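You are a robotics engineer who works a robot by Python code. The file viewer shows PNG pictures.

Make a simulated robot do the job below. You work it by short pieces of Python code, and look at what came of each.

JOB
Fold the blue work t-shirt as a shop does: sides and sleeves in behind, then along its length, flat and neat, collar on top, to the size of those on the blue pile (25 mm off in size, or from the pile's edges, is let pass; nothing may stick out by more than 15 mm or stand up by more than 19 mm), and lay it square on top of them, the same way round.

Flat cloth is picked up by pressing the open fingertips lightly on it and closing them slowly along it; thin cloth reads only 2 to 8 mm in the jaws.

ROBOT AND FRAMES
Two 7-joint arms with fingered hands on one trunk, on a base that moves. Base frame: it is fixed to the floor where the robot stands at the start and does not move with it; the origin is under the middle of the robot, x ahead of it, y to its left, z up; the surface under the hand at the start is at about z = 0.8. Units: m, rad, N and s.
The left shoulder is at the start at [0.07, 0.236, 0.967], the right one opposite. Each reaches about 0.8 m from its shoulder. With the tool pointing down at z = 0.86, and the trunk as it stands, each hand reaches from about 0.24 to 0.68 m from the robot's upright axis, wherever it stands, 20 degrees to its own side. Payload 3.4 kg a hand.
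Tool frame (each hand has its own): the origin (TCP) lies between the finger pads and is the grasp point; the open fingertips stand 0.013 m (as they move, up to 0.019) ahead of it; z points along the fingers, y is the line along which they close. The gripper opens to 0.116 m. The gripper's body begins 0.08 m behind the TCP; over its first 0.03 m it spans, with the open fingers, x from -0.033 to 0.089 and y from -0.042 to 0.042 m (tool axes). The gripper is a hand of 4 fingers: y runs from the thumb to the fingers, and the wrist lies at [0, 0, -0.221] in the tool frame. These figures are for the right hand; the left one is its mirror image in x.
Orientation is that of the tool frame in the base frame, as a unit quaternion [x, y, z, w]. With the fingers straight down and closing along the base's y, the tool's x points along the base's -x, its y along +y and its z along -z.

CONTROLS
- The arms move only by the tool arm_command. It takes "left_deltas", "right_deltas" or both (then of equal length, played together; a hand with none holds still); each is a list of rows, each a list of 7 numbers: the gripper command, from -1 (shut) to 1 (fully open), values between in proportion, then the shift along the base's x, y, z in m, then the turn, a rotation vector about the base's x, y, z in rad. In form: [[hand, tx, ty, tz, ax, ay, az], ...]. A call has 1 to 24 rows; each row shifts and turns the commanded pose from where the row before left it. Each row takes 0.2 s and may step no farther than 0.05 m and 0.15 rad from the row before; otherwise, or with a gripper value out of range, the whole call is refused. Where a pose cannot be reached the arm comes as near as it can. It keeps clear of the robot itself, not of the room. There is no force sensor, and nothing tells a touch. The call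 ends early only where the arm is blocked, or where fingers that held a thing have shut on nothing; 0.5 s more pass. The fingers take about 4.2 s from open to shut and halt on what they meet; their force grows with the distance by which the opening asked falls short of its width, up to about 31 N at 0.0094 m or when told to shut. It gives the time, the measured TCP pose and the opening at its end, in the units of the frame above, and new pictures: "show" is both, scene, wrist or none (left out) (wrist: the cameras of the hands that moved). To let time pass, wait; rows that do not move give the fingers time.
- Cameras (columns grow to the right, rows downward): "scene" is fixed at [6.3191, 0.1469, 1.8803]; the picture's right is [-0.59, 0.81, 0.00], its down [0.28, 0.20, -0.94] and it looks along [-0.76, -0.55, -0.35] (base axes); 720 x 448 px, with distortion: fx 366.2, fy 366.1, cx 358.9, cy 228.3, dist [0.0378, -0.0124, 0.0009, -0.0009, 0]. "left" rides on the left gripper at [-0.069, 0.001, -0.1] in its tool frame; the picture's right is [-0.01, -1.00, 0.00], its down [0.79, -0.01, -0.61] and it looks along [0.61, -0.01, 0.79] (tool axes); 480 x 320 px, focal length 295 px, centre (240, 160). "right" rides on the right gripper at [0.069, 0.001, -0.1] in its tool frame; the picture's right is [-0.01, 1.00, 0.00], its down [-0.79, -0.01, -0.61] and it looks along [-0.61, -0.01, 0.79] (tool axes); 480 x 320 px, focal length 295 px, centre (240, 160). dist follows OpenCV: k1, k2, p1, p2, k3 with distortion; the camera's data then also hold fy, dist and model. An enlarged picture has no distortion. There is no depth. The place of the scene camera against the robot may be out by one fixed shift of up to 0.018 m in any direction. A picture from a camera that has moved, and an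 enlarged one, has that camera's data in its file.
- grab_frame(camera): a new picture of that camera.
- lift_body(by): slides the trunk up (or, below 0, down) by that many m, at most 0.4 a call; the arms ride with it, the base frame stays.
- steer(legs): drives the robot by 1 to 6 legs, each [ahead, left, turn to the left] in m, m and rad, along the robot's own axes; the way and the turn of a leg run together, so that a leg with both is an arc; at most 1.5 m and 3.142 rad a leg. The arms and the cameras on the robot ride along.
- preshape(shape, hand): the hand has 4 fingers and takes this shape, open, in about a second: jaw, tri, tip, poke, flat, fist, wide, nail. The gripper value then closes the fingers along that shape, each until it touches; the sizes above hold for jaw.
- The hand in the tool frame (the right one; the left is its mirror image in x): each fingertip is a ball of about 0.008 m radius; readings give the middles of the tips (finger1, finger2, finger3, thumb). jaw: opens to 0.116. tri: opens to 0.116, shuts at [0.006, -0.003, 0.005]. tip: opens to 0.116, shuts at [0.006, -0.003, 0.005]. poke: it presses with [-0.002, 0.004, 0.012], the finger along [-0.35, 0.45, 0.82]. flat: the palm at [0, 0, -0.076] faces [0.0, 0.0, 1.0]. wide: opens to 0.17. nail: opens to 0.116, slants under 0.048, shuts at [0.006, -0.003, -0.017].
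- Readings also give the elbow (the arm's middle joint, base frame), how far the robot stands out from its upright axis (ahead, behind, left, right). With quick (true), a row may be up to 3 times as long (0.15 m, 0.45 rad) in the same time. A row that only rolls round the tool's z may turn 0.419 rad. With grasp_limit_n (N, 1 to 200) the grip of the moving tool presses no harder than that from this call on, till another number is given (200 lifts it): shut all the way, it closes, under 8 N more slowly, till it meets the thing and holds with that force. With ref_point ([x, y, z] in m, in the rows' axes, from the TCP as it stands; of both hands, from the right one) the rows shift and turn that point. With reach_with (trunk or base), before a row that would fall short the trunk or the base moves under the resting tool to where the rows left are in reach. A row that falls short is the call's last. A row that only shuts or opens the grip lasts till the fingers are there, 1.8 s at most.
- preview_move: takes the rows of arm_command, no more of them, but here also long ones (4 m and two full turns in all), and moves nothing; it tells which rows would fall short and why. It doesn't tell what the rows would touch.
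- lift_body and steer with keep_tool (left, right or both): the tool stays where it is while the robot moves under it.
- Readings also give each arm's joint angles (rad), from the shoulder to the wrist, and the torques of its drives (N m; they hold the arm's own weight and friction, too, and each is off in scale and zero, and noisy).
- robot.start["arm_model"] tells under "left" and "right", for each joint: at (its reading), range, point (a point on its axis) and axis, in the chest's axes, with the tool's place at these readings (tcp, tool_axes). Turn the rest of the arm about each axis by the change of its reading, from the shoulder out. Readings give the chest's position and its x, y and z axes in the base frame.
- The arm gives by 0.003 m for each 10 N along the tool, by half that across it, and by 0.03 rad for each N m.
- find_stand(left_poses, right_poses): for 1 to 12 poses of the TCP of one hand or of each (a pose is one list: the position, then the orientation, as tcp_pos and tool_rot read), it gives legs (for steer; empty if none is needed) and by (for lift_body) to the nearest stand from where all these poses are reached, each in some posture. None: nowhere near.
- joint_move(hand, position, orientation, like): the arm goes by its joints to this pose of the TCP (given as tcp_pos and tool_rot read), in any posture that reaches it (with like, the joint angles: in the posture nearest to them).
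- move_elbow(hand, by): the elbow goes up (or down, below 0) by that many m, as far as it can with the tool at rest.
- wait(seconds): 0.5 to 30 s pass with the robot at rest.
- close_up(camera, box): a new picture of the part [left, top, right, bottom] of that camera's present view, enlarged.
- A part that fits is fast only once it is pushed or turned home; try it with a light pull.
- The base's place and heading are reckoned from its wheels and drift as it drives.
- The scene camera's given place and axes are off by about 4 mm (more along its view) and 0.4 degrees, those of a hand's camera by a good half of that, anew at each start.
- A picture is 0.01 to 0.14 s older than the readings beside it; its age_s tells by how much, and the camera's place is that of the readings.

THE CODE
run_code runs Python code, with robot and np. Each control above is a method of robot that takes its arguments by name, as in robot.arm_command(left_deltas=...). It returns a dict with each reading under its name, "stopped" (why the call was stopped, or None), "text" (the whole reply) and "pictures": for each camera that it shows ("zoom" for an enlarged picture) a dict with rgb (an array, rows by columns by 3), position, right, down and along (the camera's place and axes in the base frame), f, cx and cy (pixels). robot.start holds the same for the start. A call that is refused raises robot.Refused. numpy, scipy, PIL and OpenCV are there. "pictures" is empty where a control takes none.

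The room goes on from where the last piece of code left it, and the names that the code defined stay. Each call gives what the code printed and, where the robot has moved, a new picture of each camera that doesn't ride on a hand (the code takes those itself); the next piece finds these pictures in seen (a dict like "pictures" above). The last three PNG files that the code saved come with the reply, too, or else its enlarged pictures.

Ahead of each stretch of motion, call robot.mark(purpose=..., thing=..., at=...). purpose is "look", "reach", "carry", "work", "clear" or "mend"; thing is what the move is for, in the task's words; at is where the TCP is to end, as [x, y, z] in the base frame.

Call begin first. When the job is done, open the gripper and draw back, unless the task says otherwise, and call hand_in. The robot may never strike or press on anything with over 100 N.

Request:
begin()

```text
The code runs in /workdir/runs/start0.
time_s: 0.0
left_tcp_pos: [0.5083, 0.2995, 1.074]
left_tool_rot: [0.0, 1.0, 0.0, 0.0]
left_width: 0.1159
left_shape: jaw
left_fingertips: [[-0.0189, 0.0665, 0.0046], [0.0193, 0.0662, 0.0052], [0.0188, -0.066, 0.0051], [-0.0196, -0.0661, 0.0054]]
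left_joint angles: [2.55, 0.431, -2.409, 0.85, -0.744, 1.937, -1.375]
left_joint torques: [10.58, -3.06, 3.37, -3.72, 0.13, 0.0, -0.04]
left_elbow: [0.231, 0.333, 1.168]
right_tcp_pos: [0.5076, -0.0449, 1.0593]
right_tool_rot: [-0.001, 1.0, 0.0, 0.0]
right_width: 0.1159
right_shape: jaw
right_fingertips: [[0.019, 0.0658, 0.005], [-0.0189, 0.0657, 0.0046], [-0.0184, -0.0658, 0.0054], [0.0182, -0.0661, 0.0042]]
right_joint angles: [2.417, -0.115, -2.304, 0.586, 2.66, -1.913, -1.007]
right_joint torques: [13.27, 2.67, 1.94, -3.31, 0.02, 0.02, -0.11]
right_elbow: [0.263, -0.183, 1.156]
trunk travel left (down, up): [-0.473, 0.467]
robot x, y, heading: [-0.0016, 0.0007, -0.005]
stands out: [0.6, 0.26, 0.4, 0.3]
chest position: [0.0029, 0.0009, 0.9667]
chest axes: [[1.0, 0.0, -0.0029], [0.0, 1.0, -0.0009], [0.0029, 0.0009, 1.0]]
at 0 s; pictures: scene
```

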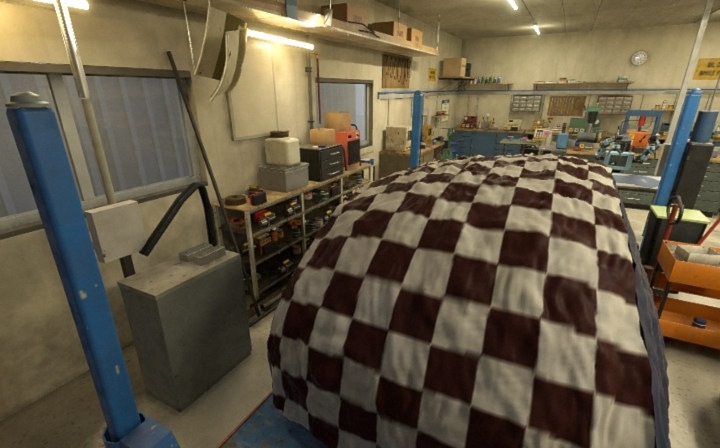

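```python
from PIL import Image
import json
def save(p,name):
    Image.fromarray(p['rgb']).save(name)
print({k:v for k,v in robot.start.items() if k not in('pictures',)})
a=robot.grab_frame(camera='left'); b=robot.grab_frame(camera='right')
print(a['text'])
pl=a['pictures']['left']; pr=b['pictures']['right']
save(pl,'l.png'); save(pr,'r.png')
z=robot.close_up(camera='scene',box=[570,110,690,230])
save(z['pictures']['zoom'],'z.png')
print({k:v for k,v in pl.items() if k!='rgb'})
print({k:v for k,v in pr.items() if k!='rgb'})
```

```text
{'stopped': None, 'text': 'time_s: 0.0\nleft_tcp_pos: [0.5083, 0.2995, 1.074]\nleft_tool_rot: [0.0, 1.0, 0.0, 0.0]\nleft_width: 0.1159\nleft_shape: jaw\nleft_fingertips: [[-0.0189, 0.0665, 0.0046], [0.0193, 0.0662, 0.0052], [0.0188, -0.066, 0.0051], [-0.0196, -0.0661, 0.0054]]\nleft_joint angles: [2.55, 0.431, -2.409, 0.85, -0.744, 1.937, -1.375]\nleft_joint torques: [10.58, -3.06, 3.37, -3.72, 0.13, 0.0, -0.04]\nleft_elbow: [0.231, 0.333, 1.168]\nright_tcp_pos: [0.5076, -0.0449, 1.0593]\nright_tool_rot: [-0.001, 1.0, 0.0, 0.0]\nright_width: 0.1159\nright_shape: jaw\nright_fingertips: [[0.019, 0.0658, 0.005], [-0.0189, 0.0657, 0.0046], [-0.0184, -0.0658, 0.0054], [0.0182, -0.0661, 0.0042]]\nright_joint angles: [2.417, -0.115, -2.304, 0.586, 2.66, -1.913, -1.007]\nright_joint torques: [13.27, 2.67, 1.94, -3.31, 0.02, 0.02, -0.11]\nright_elbow: [0.263, -0.183, 1.156]\ntrunk travel left (down, up): [-0.473, 0.467]\nrobot x, y, heading: [-0.0016, 0.0007, -0.005]\nstands out: [0.6, 0.26, 0.4, 0.3]\nchest position: [0.0029, 0.0009, 0.9667]\nchest axes: [[1.0, 0.0, -0.0029], [0.0, 1.0, -0.0009], [0.0029, 0.0009, 1.0]]', 'time_s': 0.0, 'left_tcp_pos': [0.5083, 0.2995, 1.074], 'left_tool_rot': [0.0, 1.0, 0.0, 0.0], 'left_width': 0.1159, 'left_shape':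 'jaw', 'left_fingertips': [[-0.0189, 0.0665, 0.0046], [0.0193, 0.0662, 0.0052], [0.0188, -0.066, 0.0051], [-0.0196, -0.0661, 0.0054]], 'left_joint angles': [2.55, 0.431, -2.409, 0.85, -0.744, 1.937, -1.375], 'left_joint torques': [10.58, -3.06, 3.37, -3.72, 0.13, 0.0, -0.04], 'left_elbow': [0.231, 0.333, 1.168], 'right_tcp_pos': [0.5076, -0.0449, 1.0593], 'right_tool_rot': [-0.001, 1.0, 0.0, 0.0], 'right_width': 0.1159, 'right_shape': 'jaw', 'right_fingertips': [[0.019, 0.0658, 0.005], [-0.0189, 0.0657, 0.0046], [-0.0184, -0.0658, 0.0054], [0.0182, -0.0661, 0.0042]], 'right_joint angles': [2.417, -0.115, -2.304, 0.586, 2.66, -1.913, -1.007], 'right_joint torques': [13.27, 2.67, 1.94, -3.31, 0.02, 0.02, -0.11], 'right_elbow': [0.263, -0.183, 1.156], 'trunk travel left (down, up)': [-0.473, 0.467], 'robot x, y, heading': [-0.0016, 0.0007, -0.005], 'stands out': [0.6, 0.26, 0.4, 0.3], 'chest position': [0.0029, 0.0009, 0.9667], 'chest axes': [[1.0, 0.0, -0.0029], [0.0, 1.0, -0.0009], [0.0029, 0.0009, 1.0]], 'arm_model': {'left': {'at': [2.55045, 0.43057, -2.40838, 0.84945, -0.74386, 1.93801, -1.37532], 'range': [[-1.15192, 2.96706], [-0.40143, 2.56563], [-2.56563, 2.56563], [0.03491, 2.51327], [-2.86234, 2.86234], [-2.00713, 2.00713], [-3.00197, 3.00197]], 'point': [[0.0672, 0.1683, 0.0004], [0.0672, 0.2352, 0.0005], [0.1085, 0.2694, 0.0626], [0.2272, 0.3317, 0.2022], [0.3122, 0.3346, 0.2572], [0.5007, 0.2972, 0.3324], [0.501, 0.2972, 0.2774]], 'axis': [[0.0, -1.0, -0.0009], [-0.8319, -0.0005, 0.5549], [-0.5043, -0.4167, -0.7564], [0.3846, 0.6758, -0.6287], [-0.9136, 0.1814, -0.3639], [0.1937, 0.9811, 0.0027], [-0.0057, -0.0016, 1.0]], 'slides': [False, False, False, False, False, False, False], 'tcp': [0.502, 0.2975, 0.1109], 'tool_axes': [[-1.0, -0.0006, -0.0057], [-0.0006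, 1.0, 0.0016], [0.0057, 0.0016, -1.0]]}, 'right': {'at': [2.41711, -0.11589, -2.30436, 0.58643, 2.66041, -1.91288, -1.00653], 'range': [[-1.15192, 2.96706], [-0.40143, 2.56563], [-2.56563, 2.56563], [0.03491, 2.51327], [-2.86234, 2.86234], [-2.00713, 2.00713], [-3.00197, 3.00197]], 'point': [[0.0672, -0.1701, 0.0001], [0.0672, -0.237, 0.0001], [0.121, -0.2276, 0.0613], [0.2594, -0.1844, 0.1895], [0.3362, -0.1512, 0.2466], [0.4999, -0.0472, 0.317], [0.5003, -0.0471, 0.262]], 'axis': [[0.0, -1.0, -0.0009], [0.7508, 0.0006, -0.6606], [0.6561, 0.1149, 0.7458], [-0.6088, 0.6647, 0.4331], [0.7933, 0.5042, 0.3412], [0.5357, -0.8444, 0.0022], [0.0064, 0.0014, -1.0]], 'slides': [False, False, False, False, False, False, False], 'tcp': [0.5013, -0.0468, 0.0956], 'tool_axes': [[-1.0, -0.0011, -0.0064], [-0.0011, 1.0, 0.0014], [0.0064, 0.0014, -1.0]]}}}
taken
{'position': array([0.5761, 0.3003, 1.1744]), 'right': array([ 0.0094, -1.    ,  0.0012]), 'down': array([-0.7957, -0.0067,  0.6056]), 'along': array([-0.6056, -0.0066, -0.7958]), 'f': 294.9, 'cx': 240.0, 'cy': 160.0, 'age_s': 0.029}
{'position': array([ 0.4397, -0.0448,  1.159 ]), 'right': array([ 0.0082,  1.    , -0.0013]), 'down': array([ 0.7937, -0.0056,  0.6083]), 'along': array([ 0.6083, -0.0061, -0.7937]), 'f': 294.9, 'cx': 240.0, 'cy': 160.0, 'age_s': 0.045}
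at 0 s; pictures: l.png, r.png, z.png
```

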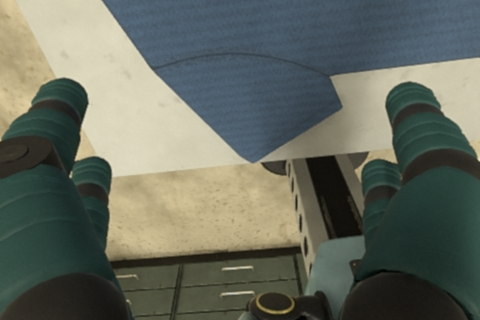

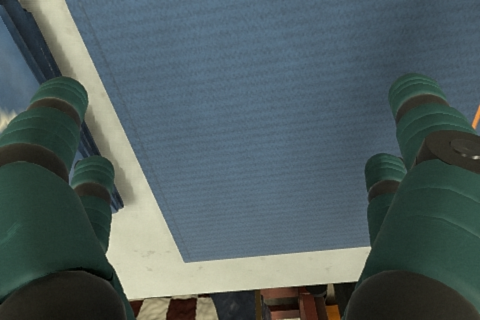

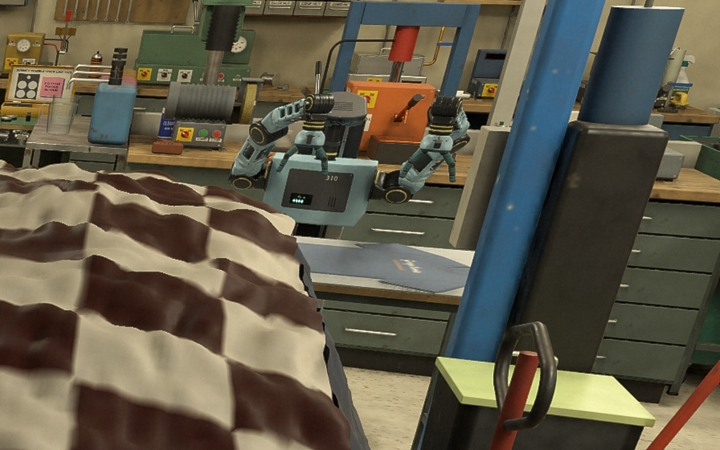

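```python
z=robot.close_up(camera='scene',box=[612,166,660,196])
pz=z['pictures']['zoom']; save(pz,'z.png')
print({k:v for k,v in pz.items() if k!='rgb'}, pz['rgb'].shape)
def up(p,name,s=2):
    im=Image.fromarray(p['rgb']); im.resize((im.width*s,im.height*s),Image.LANCZOS).save(name)
z=robot.close_up(camera='right',box=[0,0,240,240]); save(z['pictures']['zoom'],'zr.png')
z=robot.close_up(camera='left',box=[60,0,420,240]); save(z['pictures']['zoom'],'zl.png')
```

```text
{'position': array([6.3191, 0.1469, 1.8803]), 'right': array([-0.5872,  0.8094,  0.    ]), 'down': array([ 0.2814,  0.2041, -0.9376]), 'along': array([-0.759 , -0.5506, -0.3476]), 'f': 5554.4, 'cx': -3778.2, 'cy': 934.5, 'age_s': 0.056} (450, 720, 3)
at 0 s; pictures: z.png, zr.png, zl.png
```

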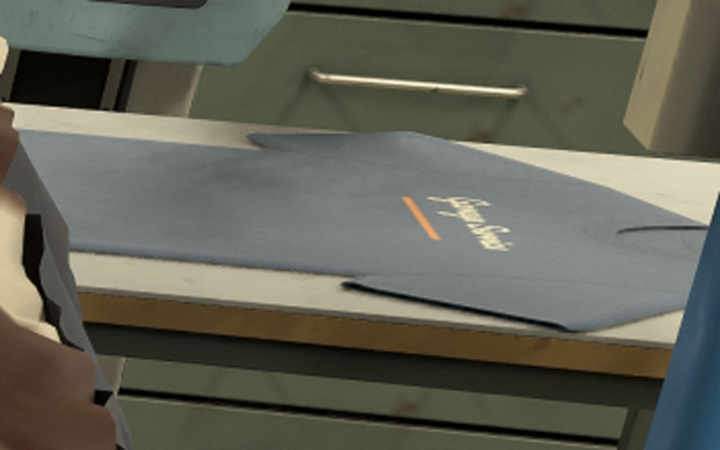

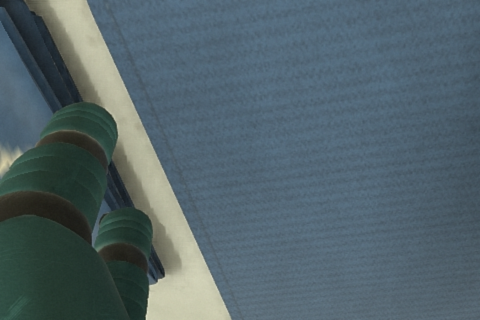

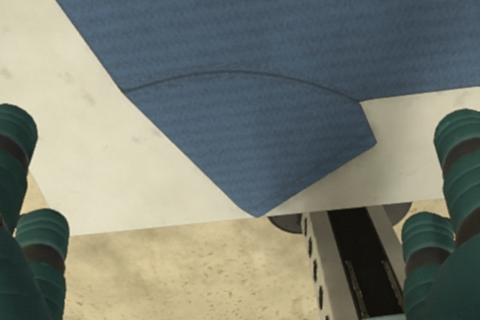

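```python
import cv2
from scipy.spatial.transform import Rotation as R
def ray(p,u,v):
    d=np.array(p['along'])+np.array(p['right'])*(u-p['cx'])/p['f']+np.array(p['down'])*(v-p['cy'])/p['f']
    return np.array(p['position']),d/np.linalg.norm(d)
def onz(p,u,v,z=0.8):
    o,d=ray(p,u,v); return o+d*(z-o[2])/d[2]
def proj(p,P):
    q=np.asarray(P,float)-np.array(p['position'])
    w=q@np.array(p['along'])
    return np.stack([p['cx']+p['f']*(q@np.array(p['right']))/w,p['cy']+p['f']*(q@np.array(p['down']))/w],-1),w
def ortho(p,z=0.8,xr=(0.1,1.0),yr=(-0.7,0.7),res=0.00125,grid=True):
    # up = +x, left = +y
    xs=np.arange(xr[1],xr[0],-res); ys=np.arange(yr[1],yr[0],-res)
    X,Y=np.meshgrid(xs,ys,indexing='ij')
    uv,w=proj(p,np.stack([X,Y,np.full_like(X,z)],-1))
    uv[w<=0]=-10
    im=cv2.remap(p['rgb'],uv[...,0].astype(np.float32)-0.5,uv[...,1].astype(np.float32)-0.5,cv2.INTER_LINEAR)
    if grid: im=drawgrid(im,xr,yr,res)
    return im
def drawgrid(im,xr,yr,res,step=0.1):
    im=np.ascontiguousarray(im); ov=im.copy()
    for x in np.arange(np.ceil(xr[0]/step)*step,xr[1],step):
        r=int(round((xr[1]-x)/res)); cv2.line(ov,(0,r),(im.shape[1],r),(255,255,0),1); cv2.putText(im,'%.2f'%x,(2,r-2),0,0.4,(255,60,60),1);cv2.putText(ov,'%.2f'%x,(2,r-2),0,0.4,(255,60,60),1)
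    for y in np.arange(np.ceil(yr[0]/step)*step,yr[1],step):
        c=int(round((yr[1]-y)/res)); cv2.line(ov,(c,0),(c,im.shape[0]),(255,255,0),1); cv2.putText(im,'%.2f'%y,(c+2,12),0,0.4,(255,60,60),1);cv2.putText(ov,'%.2f'%y,(c+2,12),0,0.4,(255,60,60),1)
    return cv2.addWeighted(im,0.65,ov,0.35,0)
def sv(im,n): Image.fromarray(im).save(n)
sv(ortho(pl),'a.png');sv(ortho(pr),'b.png');sv(ortho(pz),'c.png')
```

```text
at 0 s; pictures: a.png, b.png, c.png
```

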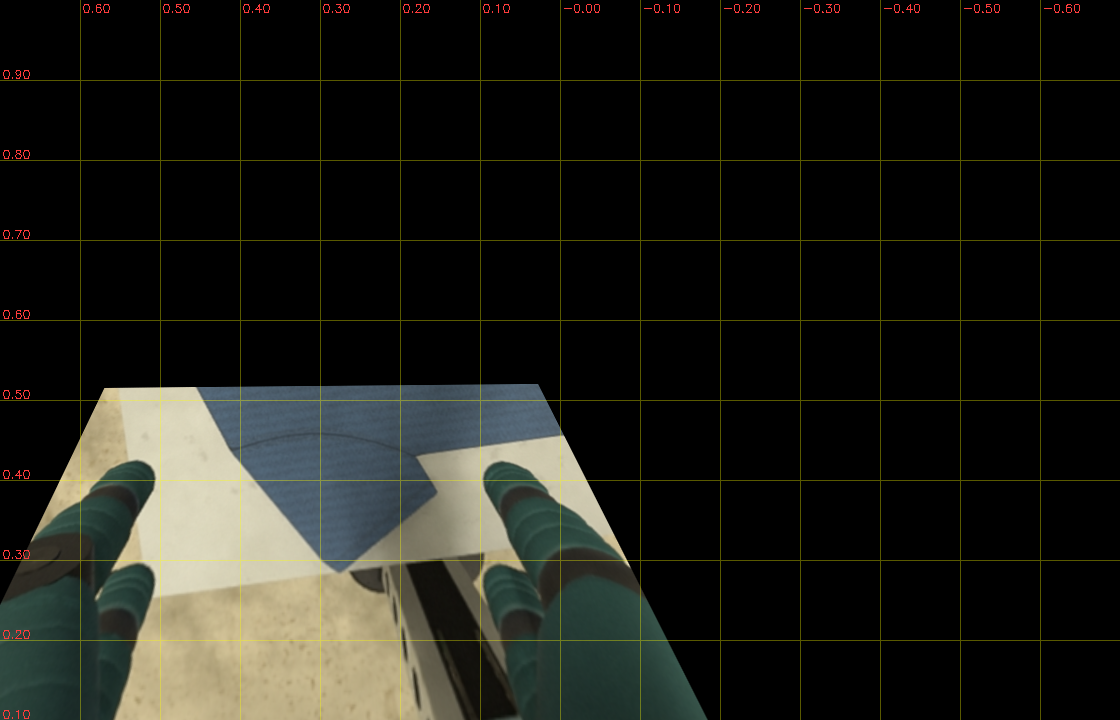

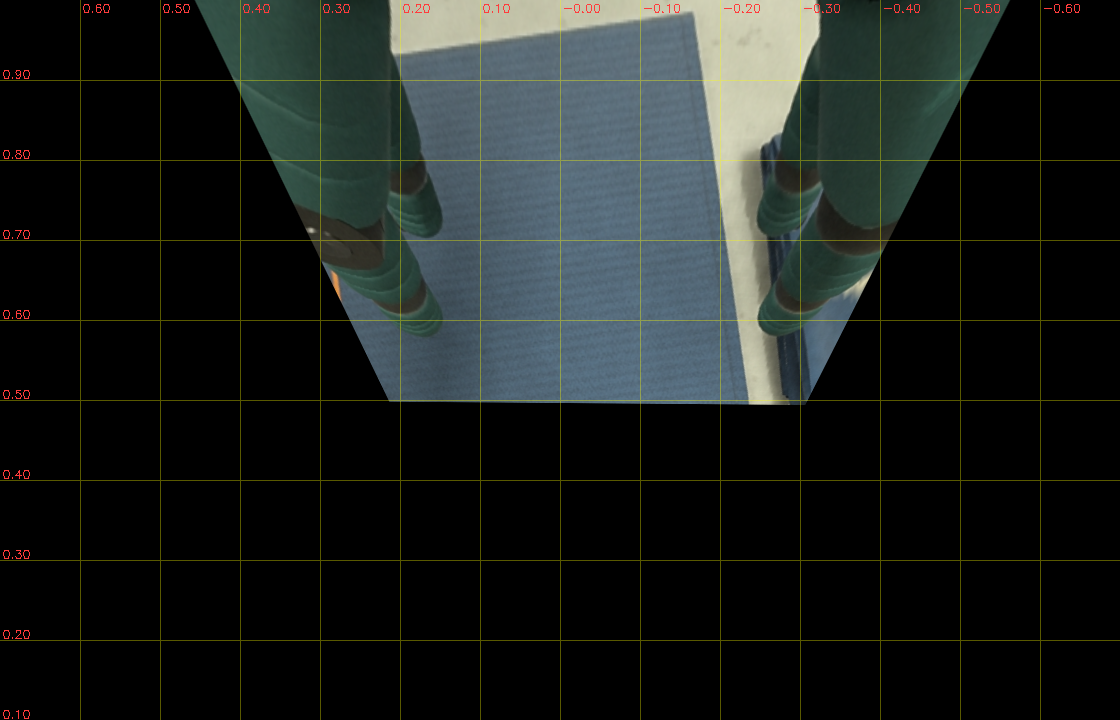

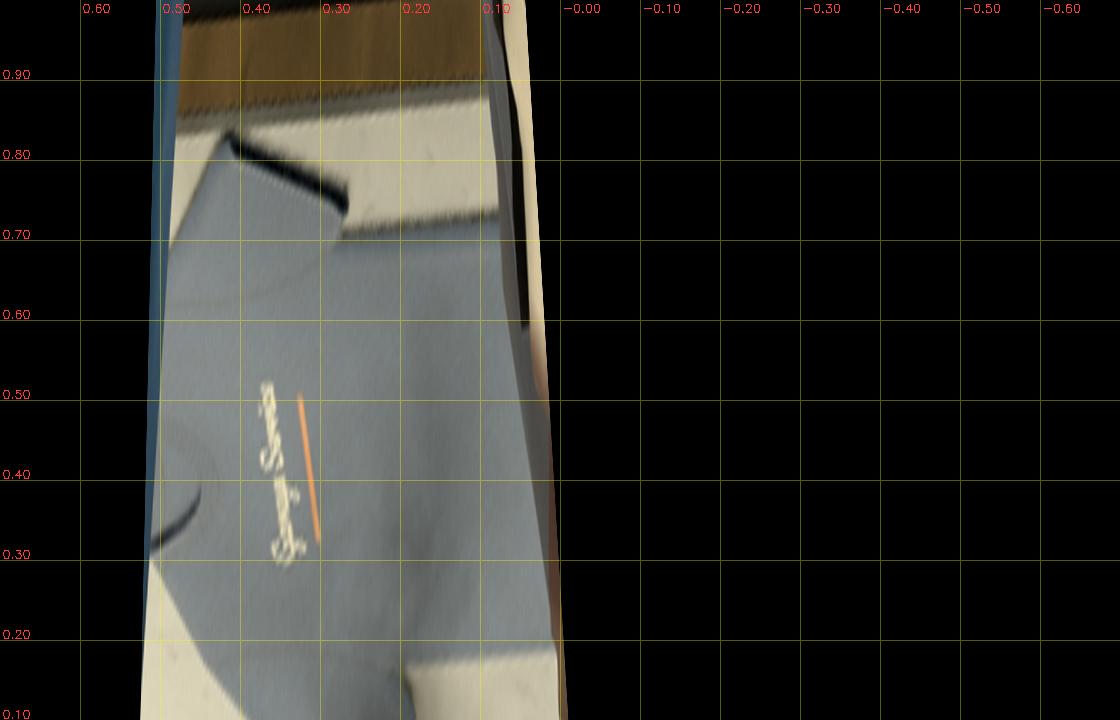

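```python
AM=robot.start['arm_model']
last=robot.start
def Rt(yaw=0,tilt=0,tiltdir=0):
    """fingers down; yaw(deg) about Z from the (0,1,0,0) pose; then lean the fingers by tilt(deg) toward heading tiltdir"""
    r=R.from_euler('z',yaw,degrees=True)*R.from_quat([0,1,0,0])
    a=np.radians(tiltdir); ax=np.array([np.sin(a),-np.cos(a),0])
    return R.from_rotvec(ax*np.radians(tilt))*r
def pose(h,r=None):
    r=r or last
    return np.array(r[h+'_tcp_pos']),R.from_quat(r[h+'_tool_rot'])
def fk(h,q):
    m=AM[h]; Rm=np.eye(3); t=np.zeros(3); pts=[];axs=[]
    for i in range(7):
        a=np.array(m['axis'][i]);a=a/np.linalg.norm(a);p=np.array(m['point'][i])
        pts.append(Rm@p+t);axs.append(Rm@a)
        Ri=R.from_rotvec(a*(q[i]-m['at'][i])).as_matrix()
        t=Rm@(p-Ri@p)+t; Rm=Rm@Ri
    return Rm@np.array(m['tcp'])+t, Rm@np.array(m['tool_axes']).T, np.array(pts),np.array(axs)
for h in('left','right'):
    P,Q,pts,axs=fk(h,AM[h]['at']); print(h,np.linalg.norm(pts[3]-pts[1]),np.linalg.norm(pts[5]-pts[3]),np.linalg.norm(P-pts[5]))
    P,Q,pts,axs=fk(h,np.zeros(7)); print(P.round(3),Q.round(2),pts.round(3),axs.round(2))
def lin_rows(p0,r0,p1,r1,g,n):
    dp=(p1-p0)/n; dr=(r1*r0.inv()).as_rotvec()/n
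    return [[g,*dp,*dr] for i in range(n)]
p0,r0=pose('left'); print(robot.preview_move(left_deltas=lin_rows(p0,r0,np.array([0.66,0.2,1.15]),Rt(0,37,0),1,8))['text'])
p0,r0=pose('right'); 
for yw in (170,-170):
    print(robot.preview_move(right_deltas=lin_rows(p0,r0,np.array([0.55,-0.2,1.1]),Rt(yw/2,18,0),1,8)+lin_rows(np.array([0.55,-0.2,1.1]),Rt(yw/2,18,0),np.array([0.62,-0.35,1.1]),Rt(yw,37,0),1,8))['text'])
```

```text
left 0.27494570373075483 0.30486806982693354 0.22150401802224715
[ 0.07   0.236 -0.798] [[ 0.  1.  0.]
 [ 1. -0.  0.]
 [ 0.  0. -1.]] [[ 0.067  0.168  0.   ]
 [ 0.067  0.235  0.   ]
 [ 0.068  0.235 -0.082]
 [ 0.097  0.235 -0.273]
 [ 0.068  0.235 -0.37 ]
 [ 0.069  0.236 -0.577]
 [ 0.069  0.236 -0.632]] [[ 0. -1. -0.]
 [ 1. -0.  0.]
 [-0. -0.  1.]
 [-0. -1. -0.]
 [-0. -0.  1.]
 [-0. -1. -0.]
 [-0. -0.  1.]]
right 0.2749180968943296 0.30482837794404904 0.2214047876627784
[ 0.07  -0.236 -0.798] [[-0.  1.  0.]
 [ 1.  0.  0.]
 [ 0.  0. -1.]] [[ 0.067 -0.17   0.   ]
 [ 0.067 -0.237 -0.   ]
 [ 0.068 -0.237 -0.082]
 [ 0.097 -0.237 -0.273]
 [ 0.068 -0.237 -0.371]
 [ 0.069 -0.237 -0.577]
 [ 0.069 -0.237 -0.632]] [[ 0. -1. -0.]
 [-1.  0. -0.]
 [ 0.  0. -1.]
 [ 0. -1. -0.]
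 [ 0.  0. -1.]
 [ 0. -1. -0.]
 [ 0.  0. -1.]]
left hand would fall short: row 8 (row 8: the arm is stretched; short by 0.009 m and 0.017 rad; the last pose is in reach with the trunk moved by 0.1 m; with reach_with the robot looks for a place from which the rows are in reach)
left fingertips at the last pose, as now bent (base frame): [[0.677, 0.265, 1.158], [0.647, 0.265, 1.135], [0.647, 0.133, 1.135], [0.677, 0.133, 1.158]]
right hand would fall short: row 11, 12, 13, 14, 15, 16 (row 11: joint 7 at its end (1 is at the shoulder); short by 0.012 m and 0.105 rad; another posture of the arm reaches the last pose; with reach_with the robot looks for a place from which the rows are in reach)
right fingertips at the last pose, as now bent (base frame): [[0.627, -0.419, 1.101], [0.597, -0.413, 1.078], [0.615, -0.283, 1.092], [0.645, -0.289, 1.114]]
every row is in reach
right fingertips at the last pose, as now bent (base frame): [[0.645, -0.413, 1.114], [0.615, -0.419, 1.092], [0.597, -0.289, 1.078], [0.627, -0.283, 1.101]]
at 0 s; pictures: scene
```

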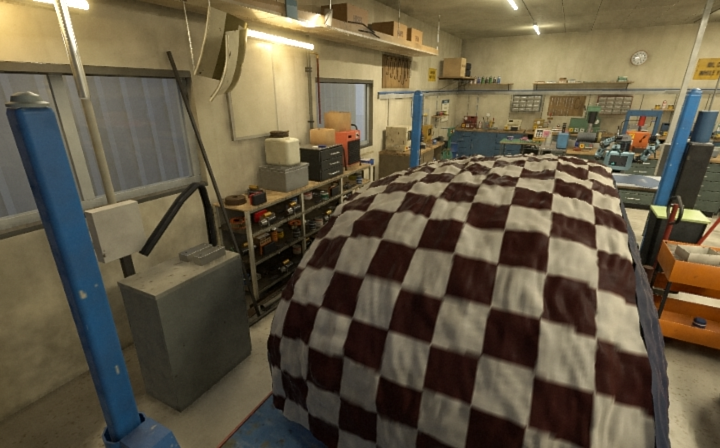

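```python
CMD={h:pose(h) for h in('left','right')}
robot.mark(purpose='look',thing='blue work t-shirt and blue pile',at=[0.66,0.17,1.45])
pl0,rl0=pose('left'); pr0,rr0=pose('right')
L=lin_rows(pl0,rl0,np.array([0.67,0.17,1.11]),Rt(0,42,0),1,22)
from scipy.spatial.transform import Slerp
def path_rows(poses,g):
    rows=[]
    for i in range(1,len(poses)):
        gi=g[i-1] if hasattr(g,'__len__') else g
        rows.append([float(gi),*map(float,poses[i][0]-poses[i-1][0]),*map(float,(poses[i][1]*poses[i-1][1].inv()).as_rotvec())])
    return rows
ps=[(pr0,rr0)]+[(pr0+(np.array([0.66,-0.38,1.09])-pr0)*s,Rt(-172*s,40*s,0)) for s in np.linspace(0,1,23)[1:]]
Rr=path_rows(ps,1)
print(robot.preview_move(left_deltas=L,right_deltas=Rr)['text'])
r=robot.lift_body(by=0.35)
last=robot.arm_command(left_deltas=L,right_deltas=Rr,show='wrist'); print(last['text'])
A1=last['pictures']['left'];B1=last['pictures']['right']
up(A1,'a.png');up(B1,'b.png')
```

```text
every row is in reach
left fingertips at the last pose, as now bent (base frame): [[0.687, 0.235, 1.119], [0.659, 0.235, 1.093], [0.659, 0.103, 1.093], [0.687, 0.103, 1.119]]
right fingertips at the last pose, as now bent (base frame): [[0.682, -0.443, 1.105], [0.653, -0.448, 1.08], [0.64, -0.318, 1.068], [0.669, -0.312, 1.093]]
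time_s: 10.6
left_tcp_pos: [0.6697, 0.1679, 1.4601]
left_tool_rot: [-0.001, 0.934, -0.001, 0.358]
left_width: 0.1159
left_shape: jaw
left_fingertips: [[-0.0189, 0.0665, 0.0046], [0.0193, 0.0662, 0.0052], [0.0188, -0.066, 0.0051], [-0.0196, -0.0661, 0.0054]]
left_joint angles: [2.417, 0.267, -2.14, 0.869, -1.119, 1.246, -1.072]
left_joint torques: [11.75, -0.53, 3.84, -4.49, -0.11, -0.41, -0.03]
left_elbow: [0.26, 0.285, 1.51]
right_tcp_pos: [0.6575, -0.3808, 1.4404]
right_tool_rot: [0.938, 0.064, 0.341, 0.022]
right_width: 0.1159
right_shape: jaw
right_fingertips: [[0.019, 0.0658, 0.005], [-0.0189, 0.0657, 0.0046], [-0.0184, -0.0658, 0.0054], [0.0182, -0.0661, 0.0042]]
right_joint angles: [2.409, 0.654, -2.154, 0.848, 1.998, -1.285, 1.534]
right_joint torques: [12.75, -5.62, 4.97, -1.35, 0.06, 0.78, -0.13]
right_elbow: [0.237, -0.383, 1.479]
left joints allow a turn about the tool's z of: [1.92, -4.189]
right joints allow a turn about the tool's z of: [1.571, -4.538]
trunk travel left (down, up): [-0.823, 0.117]
robot x, y, heading: [-0.0016, 0.0007, -0.005]
stands out: [0.7, 0.26, 0.36, 0.46]
chest position: [0.0038, -0.0008, 1.3171]
chest axes: [[1.0, 0.0, -0.0029], [0.0, 1.0, 0.0006], [0.0029, -0.0006, 1.0]]
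at 11 s; pictures: scene, a.png, b.png
```

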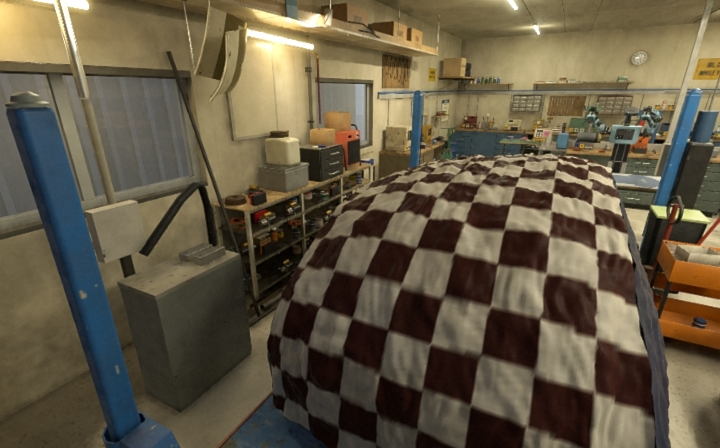

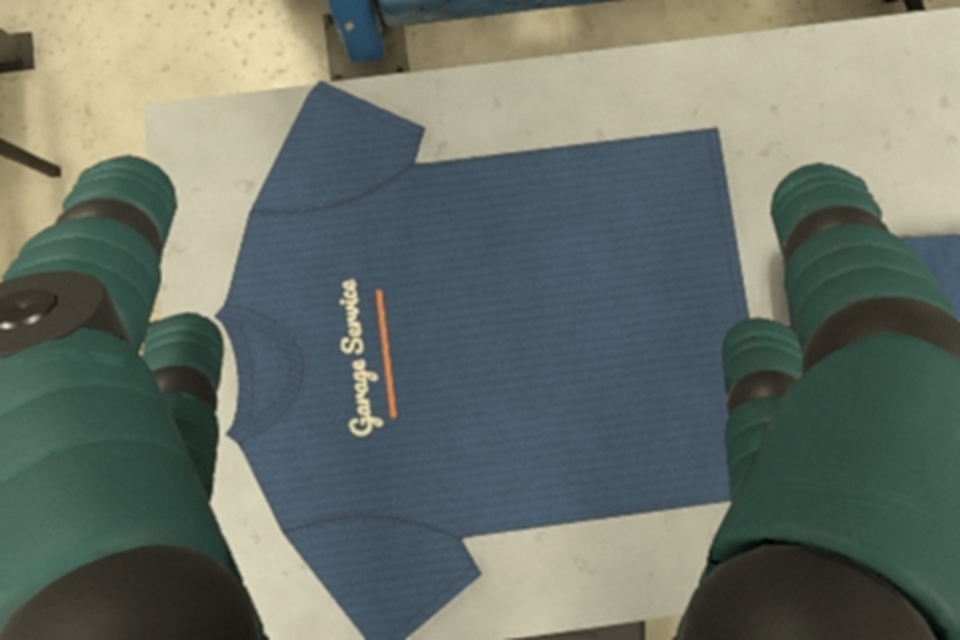

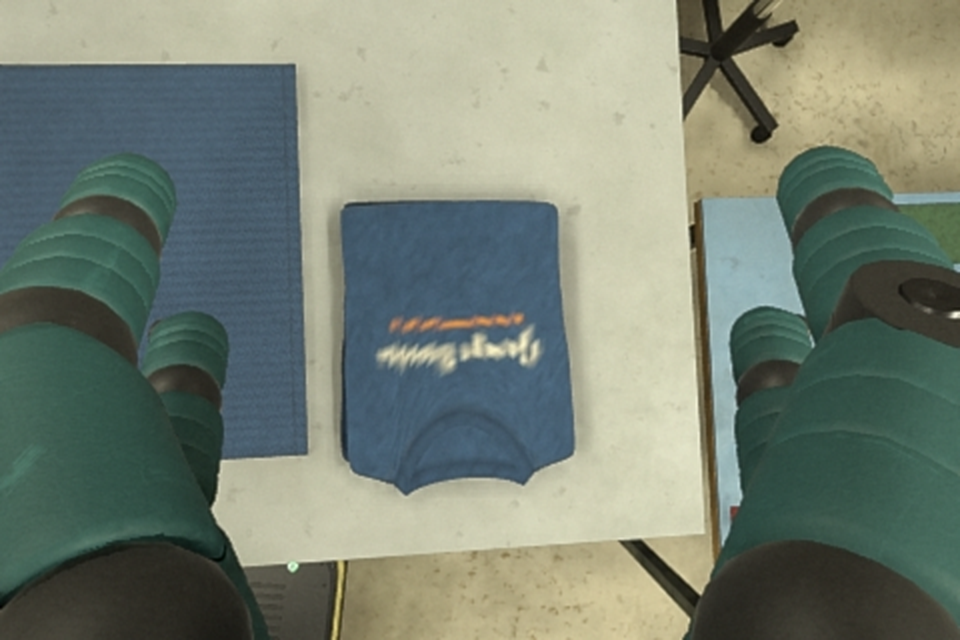

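```python
def tiles(cam,nx=3,ny=3,box=(0,0,480,320)):
    out=[];w=(box[2]-box[0])/nx;h=(box[3]-box[1])/ny
    for j in range(ny):
        for i in range(nx):
            b=[int(max(0,box[0]+i*w-2)),int(max(0,box[1]+j*h-2)),int(min(480,box[0]+(i+1)*w+2)),int(min(320,box[1]+(j+1)*h+2))]
            out.append(robot.close_up(camera=cam,box=b)['pictures']['zoom'])
    return out
def orthoM(ps,z=0.8,xr=(0.1,1.2),yr=(-0.85,0.75),res=0.00125,grid=True):
    acc=None
    for p in ps:
        im=ortho(p,z,xr,yr,res,False); one=dict(p); one['rgb']=np.full_like(p['rgb'],255)
        m=ortho(one,z,xr,yr,res,False)[...,0]==255
        if acc is None: acc=np.zeros_like(im)
        acc[m]=im[m]
    return drawgrid(acc,xr,yr,res) if grid else acc
TA1=tiles('left');TB1=tiles('right')
sv(orthoM(TA1),'a.png');sv(orthoM(TB1),'b.png')
zp=robot.close_up(camera='right',box=[120,85,360,260])['pictures']['zoom']; save(zp,'c.png')
```

```text
at 11 s; pictures: a.png, b.png, c.png
```

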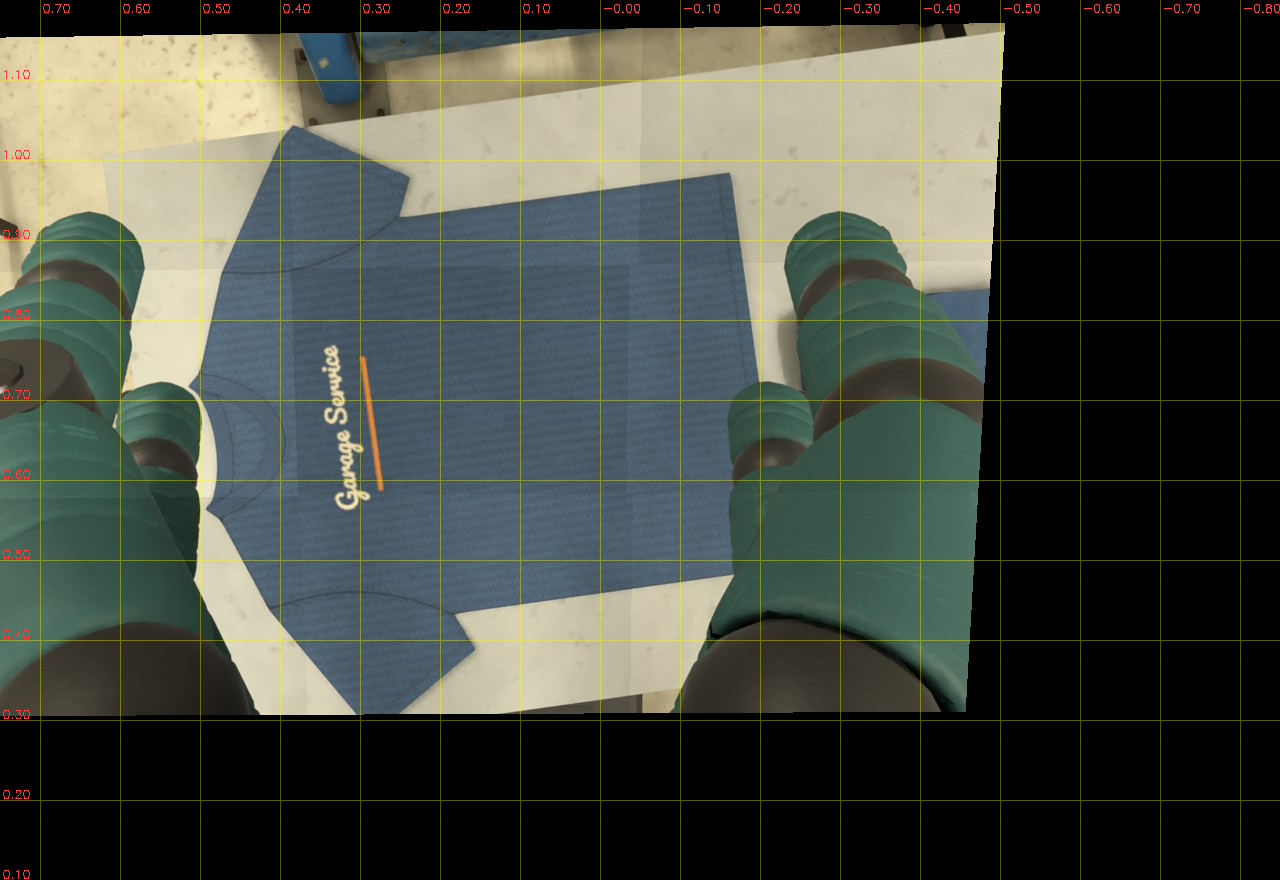

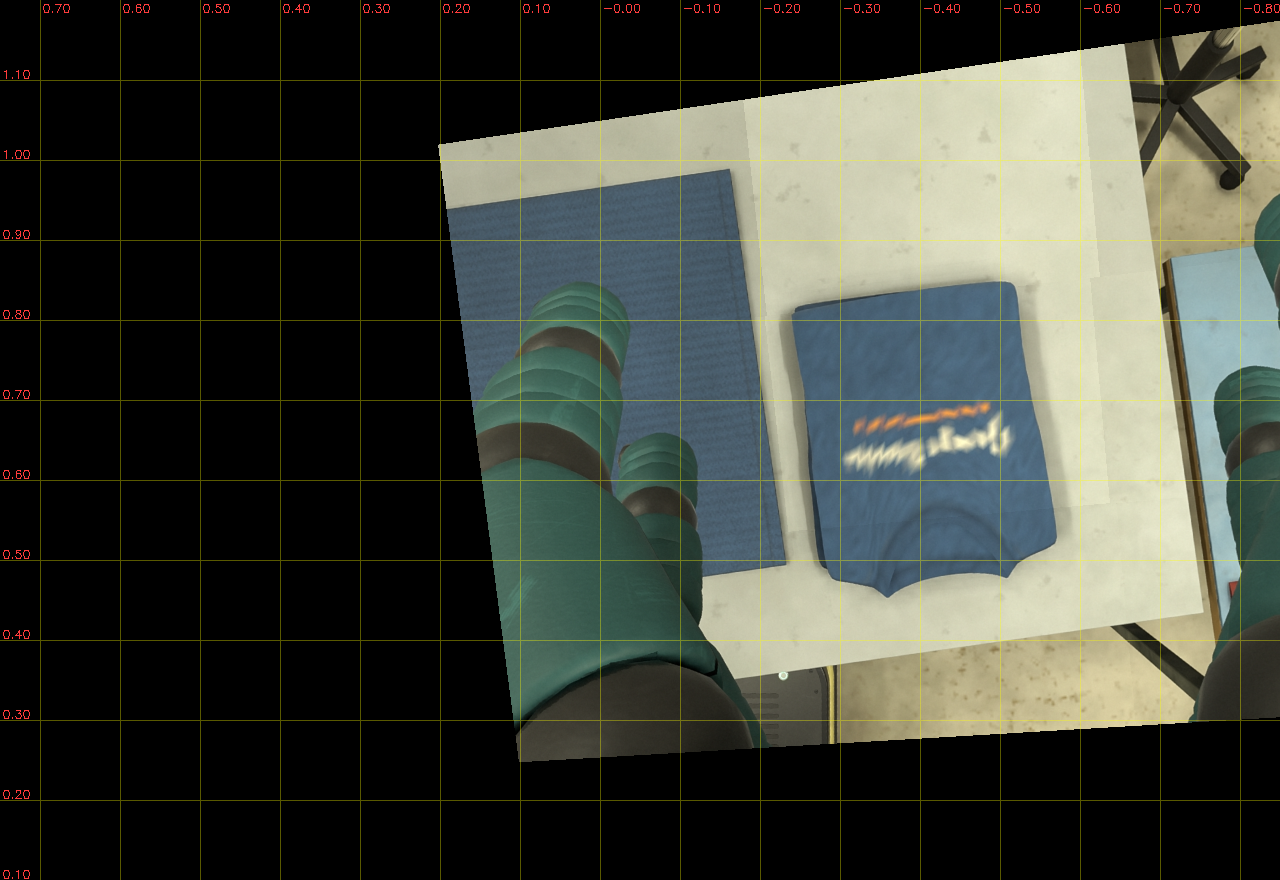

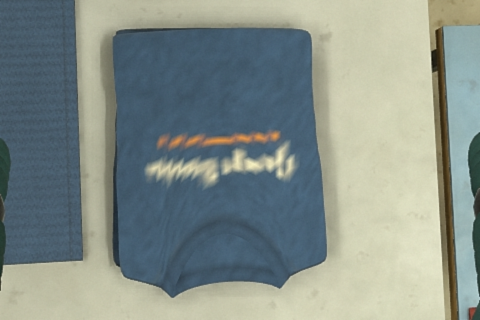

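```python
z=robot.close_up(camera='scene',box=[590,100,690,230]); save(z['pictures']['zoom'],'a.png')
zp2=robot.close_up(camera='right',box=[160,90,300,170])['pictures']['zoom']; up(zp2,'b.png')
zp3=robot.close_up(camera='right',box=[160,170,300,260])['pictures']['zoom']; up(zp3,'c.png')
```

```text
at 11 s; pictures: a.png, b.png, c.png
```

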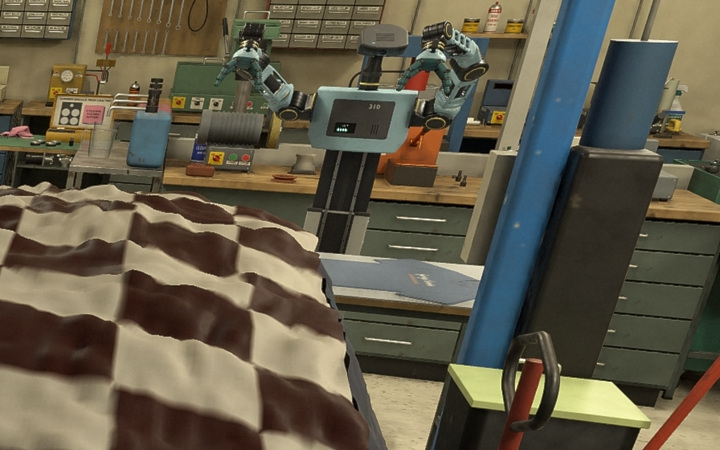

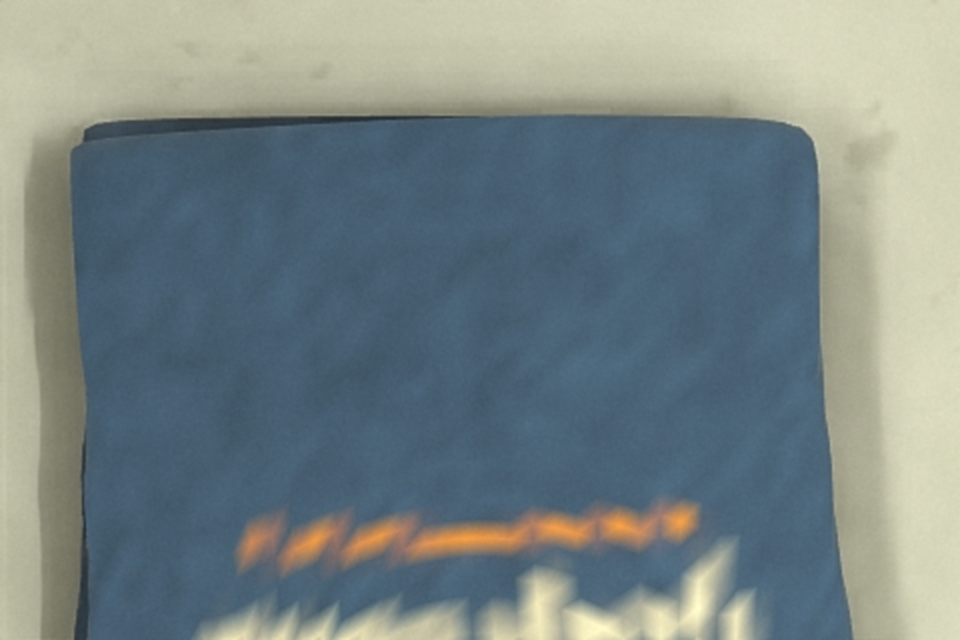

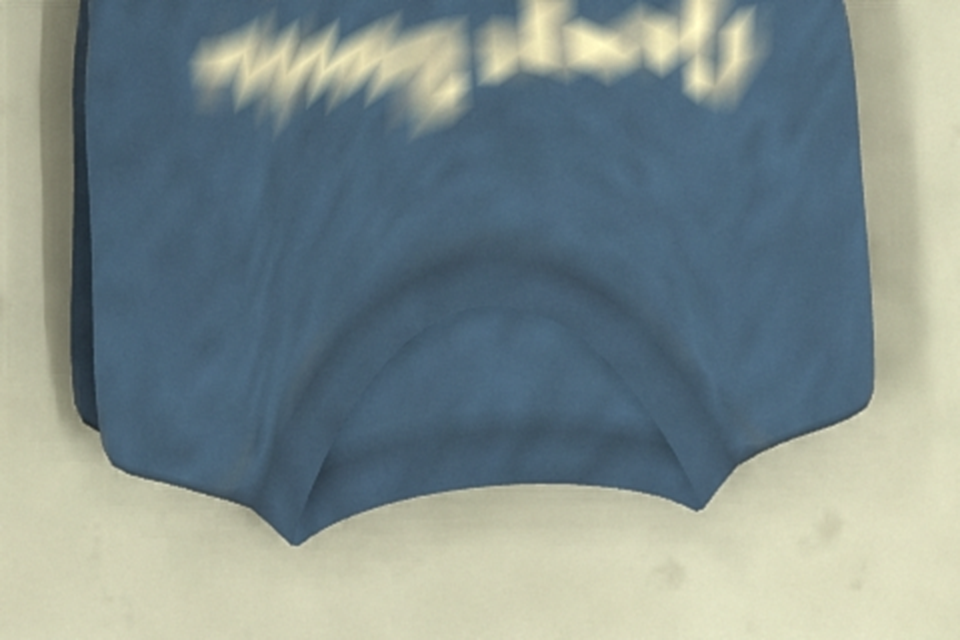

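```python
ims=[]
for zz in (0.82,0.835,0.85):
    a=ortho(pr,zz,(0.45,0.9),(-0.42,-0.2),0.0008,False); b=orthoM(TB1,zz,(0.45,0.9),(-0.42,-0.2),0.0008,False); c=orthoM(TA1,zz,(0.45,0.9),(-0.42,-0.2),0.0008,False)
    ims.append(np.hstack([drawgrid(x,(0.45,0.9),(-0.42,-0.2),0.0008,0.05) for x in (a,b,c)]))
for i,im in enumerate(ims): sv(im,'abc'[i]+'.png')
```

```text
at 11 s; pictures: a.png, b.png, c.png
```

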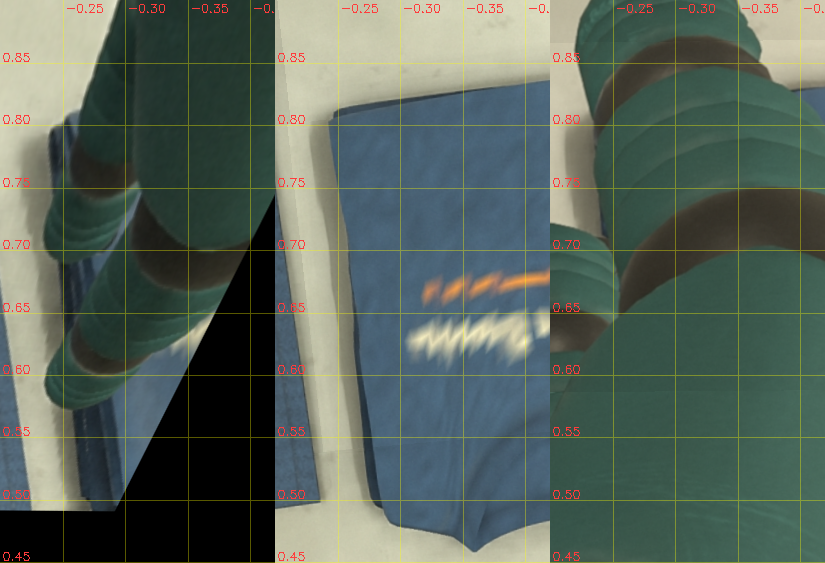

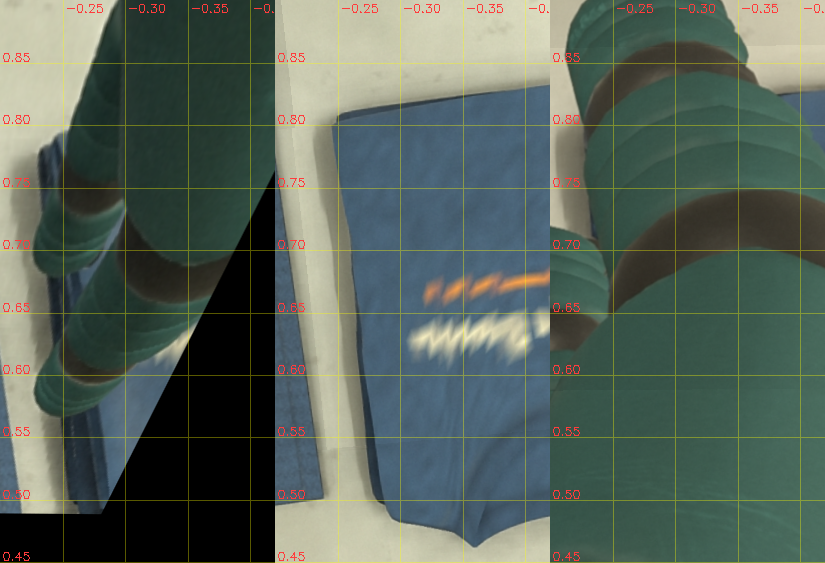

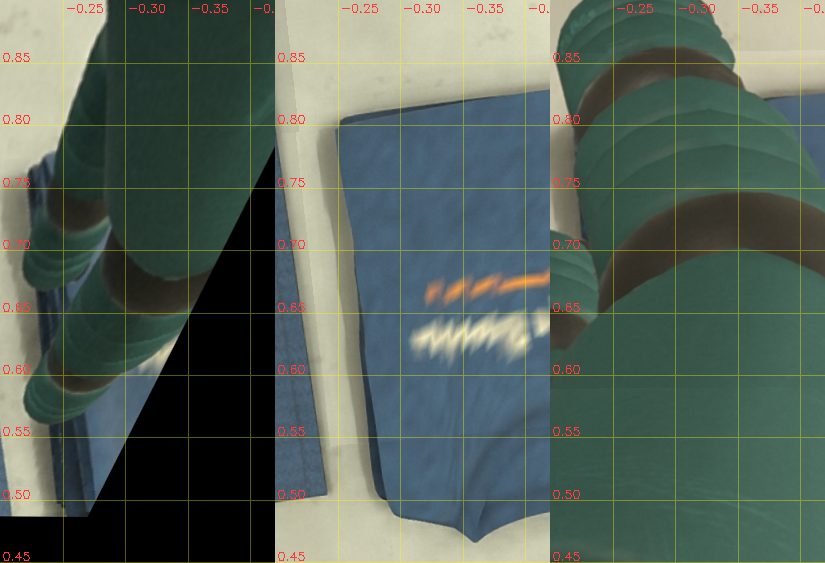

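```python
TH=np.radians(8.0)
def T2B(u,v,z=0.8):
    return np.array([u*np.cos(TH)-v*np.sin(TH),u*np.sin(TH)+v*np.cos(TH),z])
def B2T(P):
    return np.array([P[0]*np.cos(TH)+P[1]*np.sin(TH),-P[0]*np.sin(TH)+P[1]*np.cos(TH),P[2]])
def orthoT(ps,z=0.803,ur=(0.25,1.15),vr=(-0.85,0.55),res=0.00125,grid=0.1):
    if isinstance(ps,dict): ps=[ps]
    us=ur[1]-res*np.arange(int(round((ur[1]-ur[0])/res))); vs=vr[1]-res*np.arange(int(round((vr[1]-vr[0])/res)))
    U,V=np.meshgrid(us,vs,indexing='ij')
    P=np.stack([U*np.cos(TH)-V*np.sin(TH),U*np.sin(TH)+V*np.cos(TH),np.full_like(U,z)],-1)
    acc=np.zeros(U.shape+(3,),np.uint8)
    for p in ps:
        uv,w=proj(p,P); H,W=p['rgb'].shape[:2]
        m=(w>0)&(uv[...,0]>1)&(uv[...,0]<W-1)&(uv[...,1]>1)&(uv[...,1]<H-1)
        im=cv2.remap(p['rgb'],uv[...,0].astype(np.float32)-0.5,uv[...,1].astype(np.float32)-0.5,cv2.INTER_LINEAR)
        acc[m]=im[m]
    return drawgrid(acc,ur,vr,res,grid) if grid else acc
sv(orthoT(TA1,0.803,(0.25,1.15),(-0.45,0.55),0.001),'a.png')
sv(orthoT(TB1,0.833,(0.35,0.85),(-0.7,-0.25),0.0005,0.05),'b.png')
sv(orthoT(TB1,0.8,(0.25,1.15),(-0.95,0.05),0.001),'c.png')
```

```text
at 11 s; pictures: a.png, b.png, c.png
```

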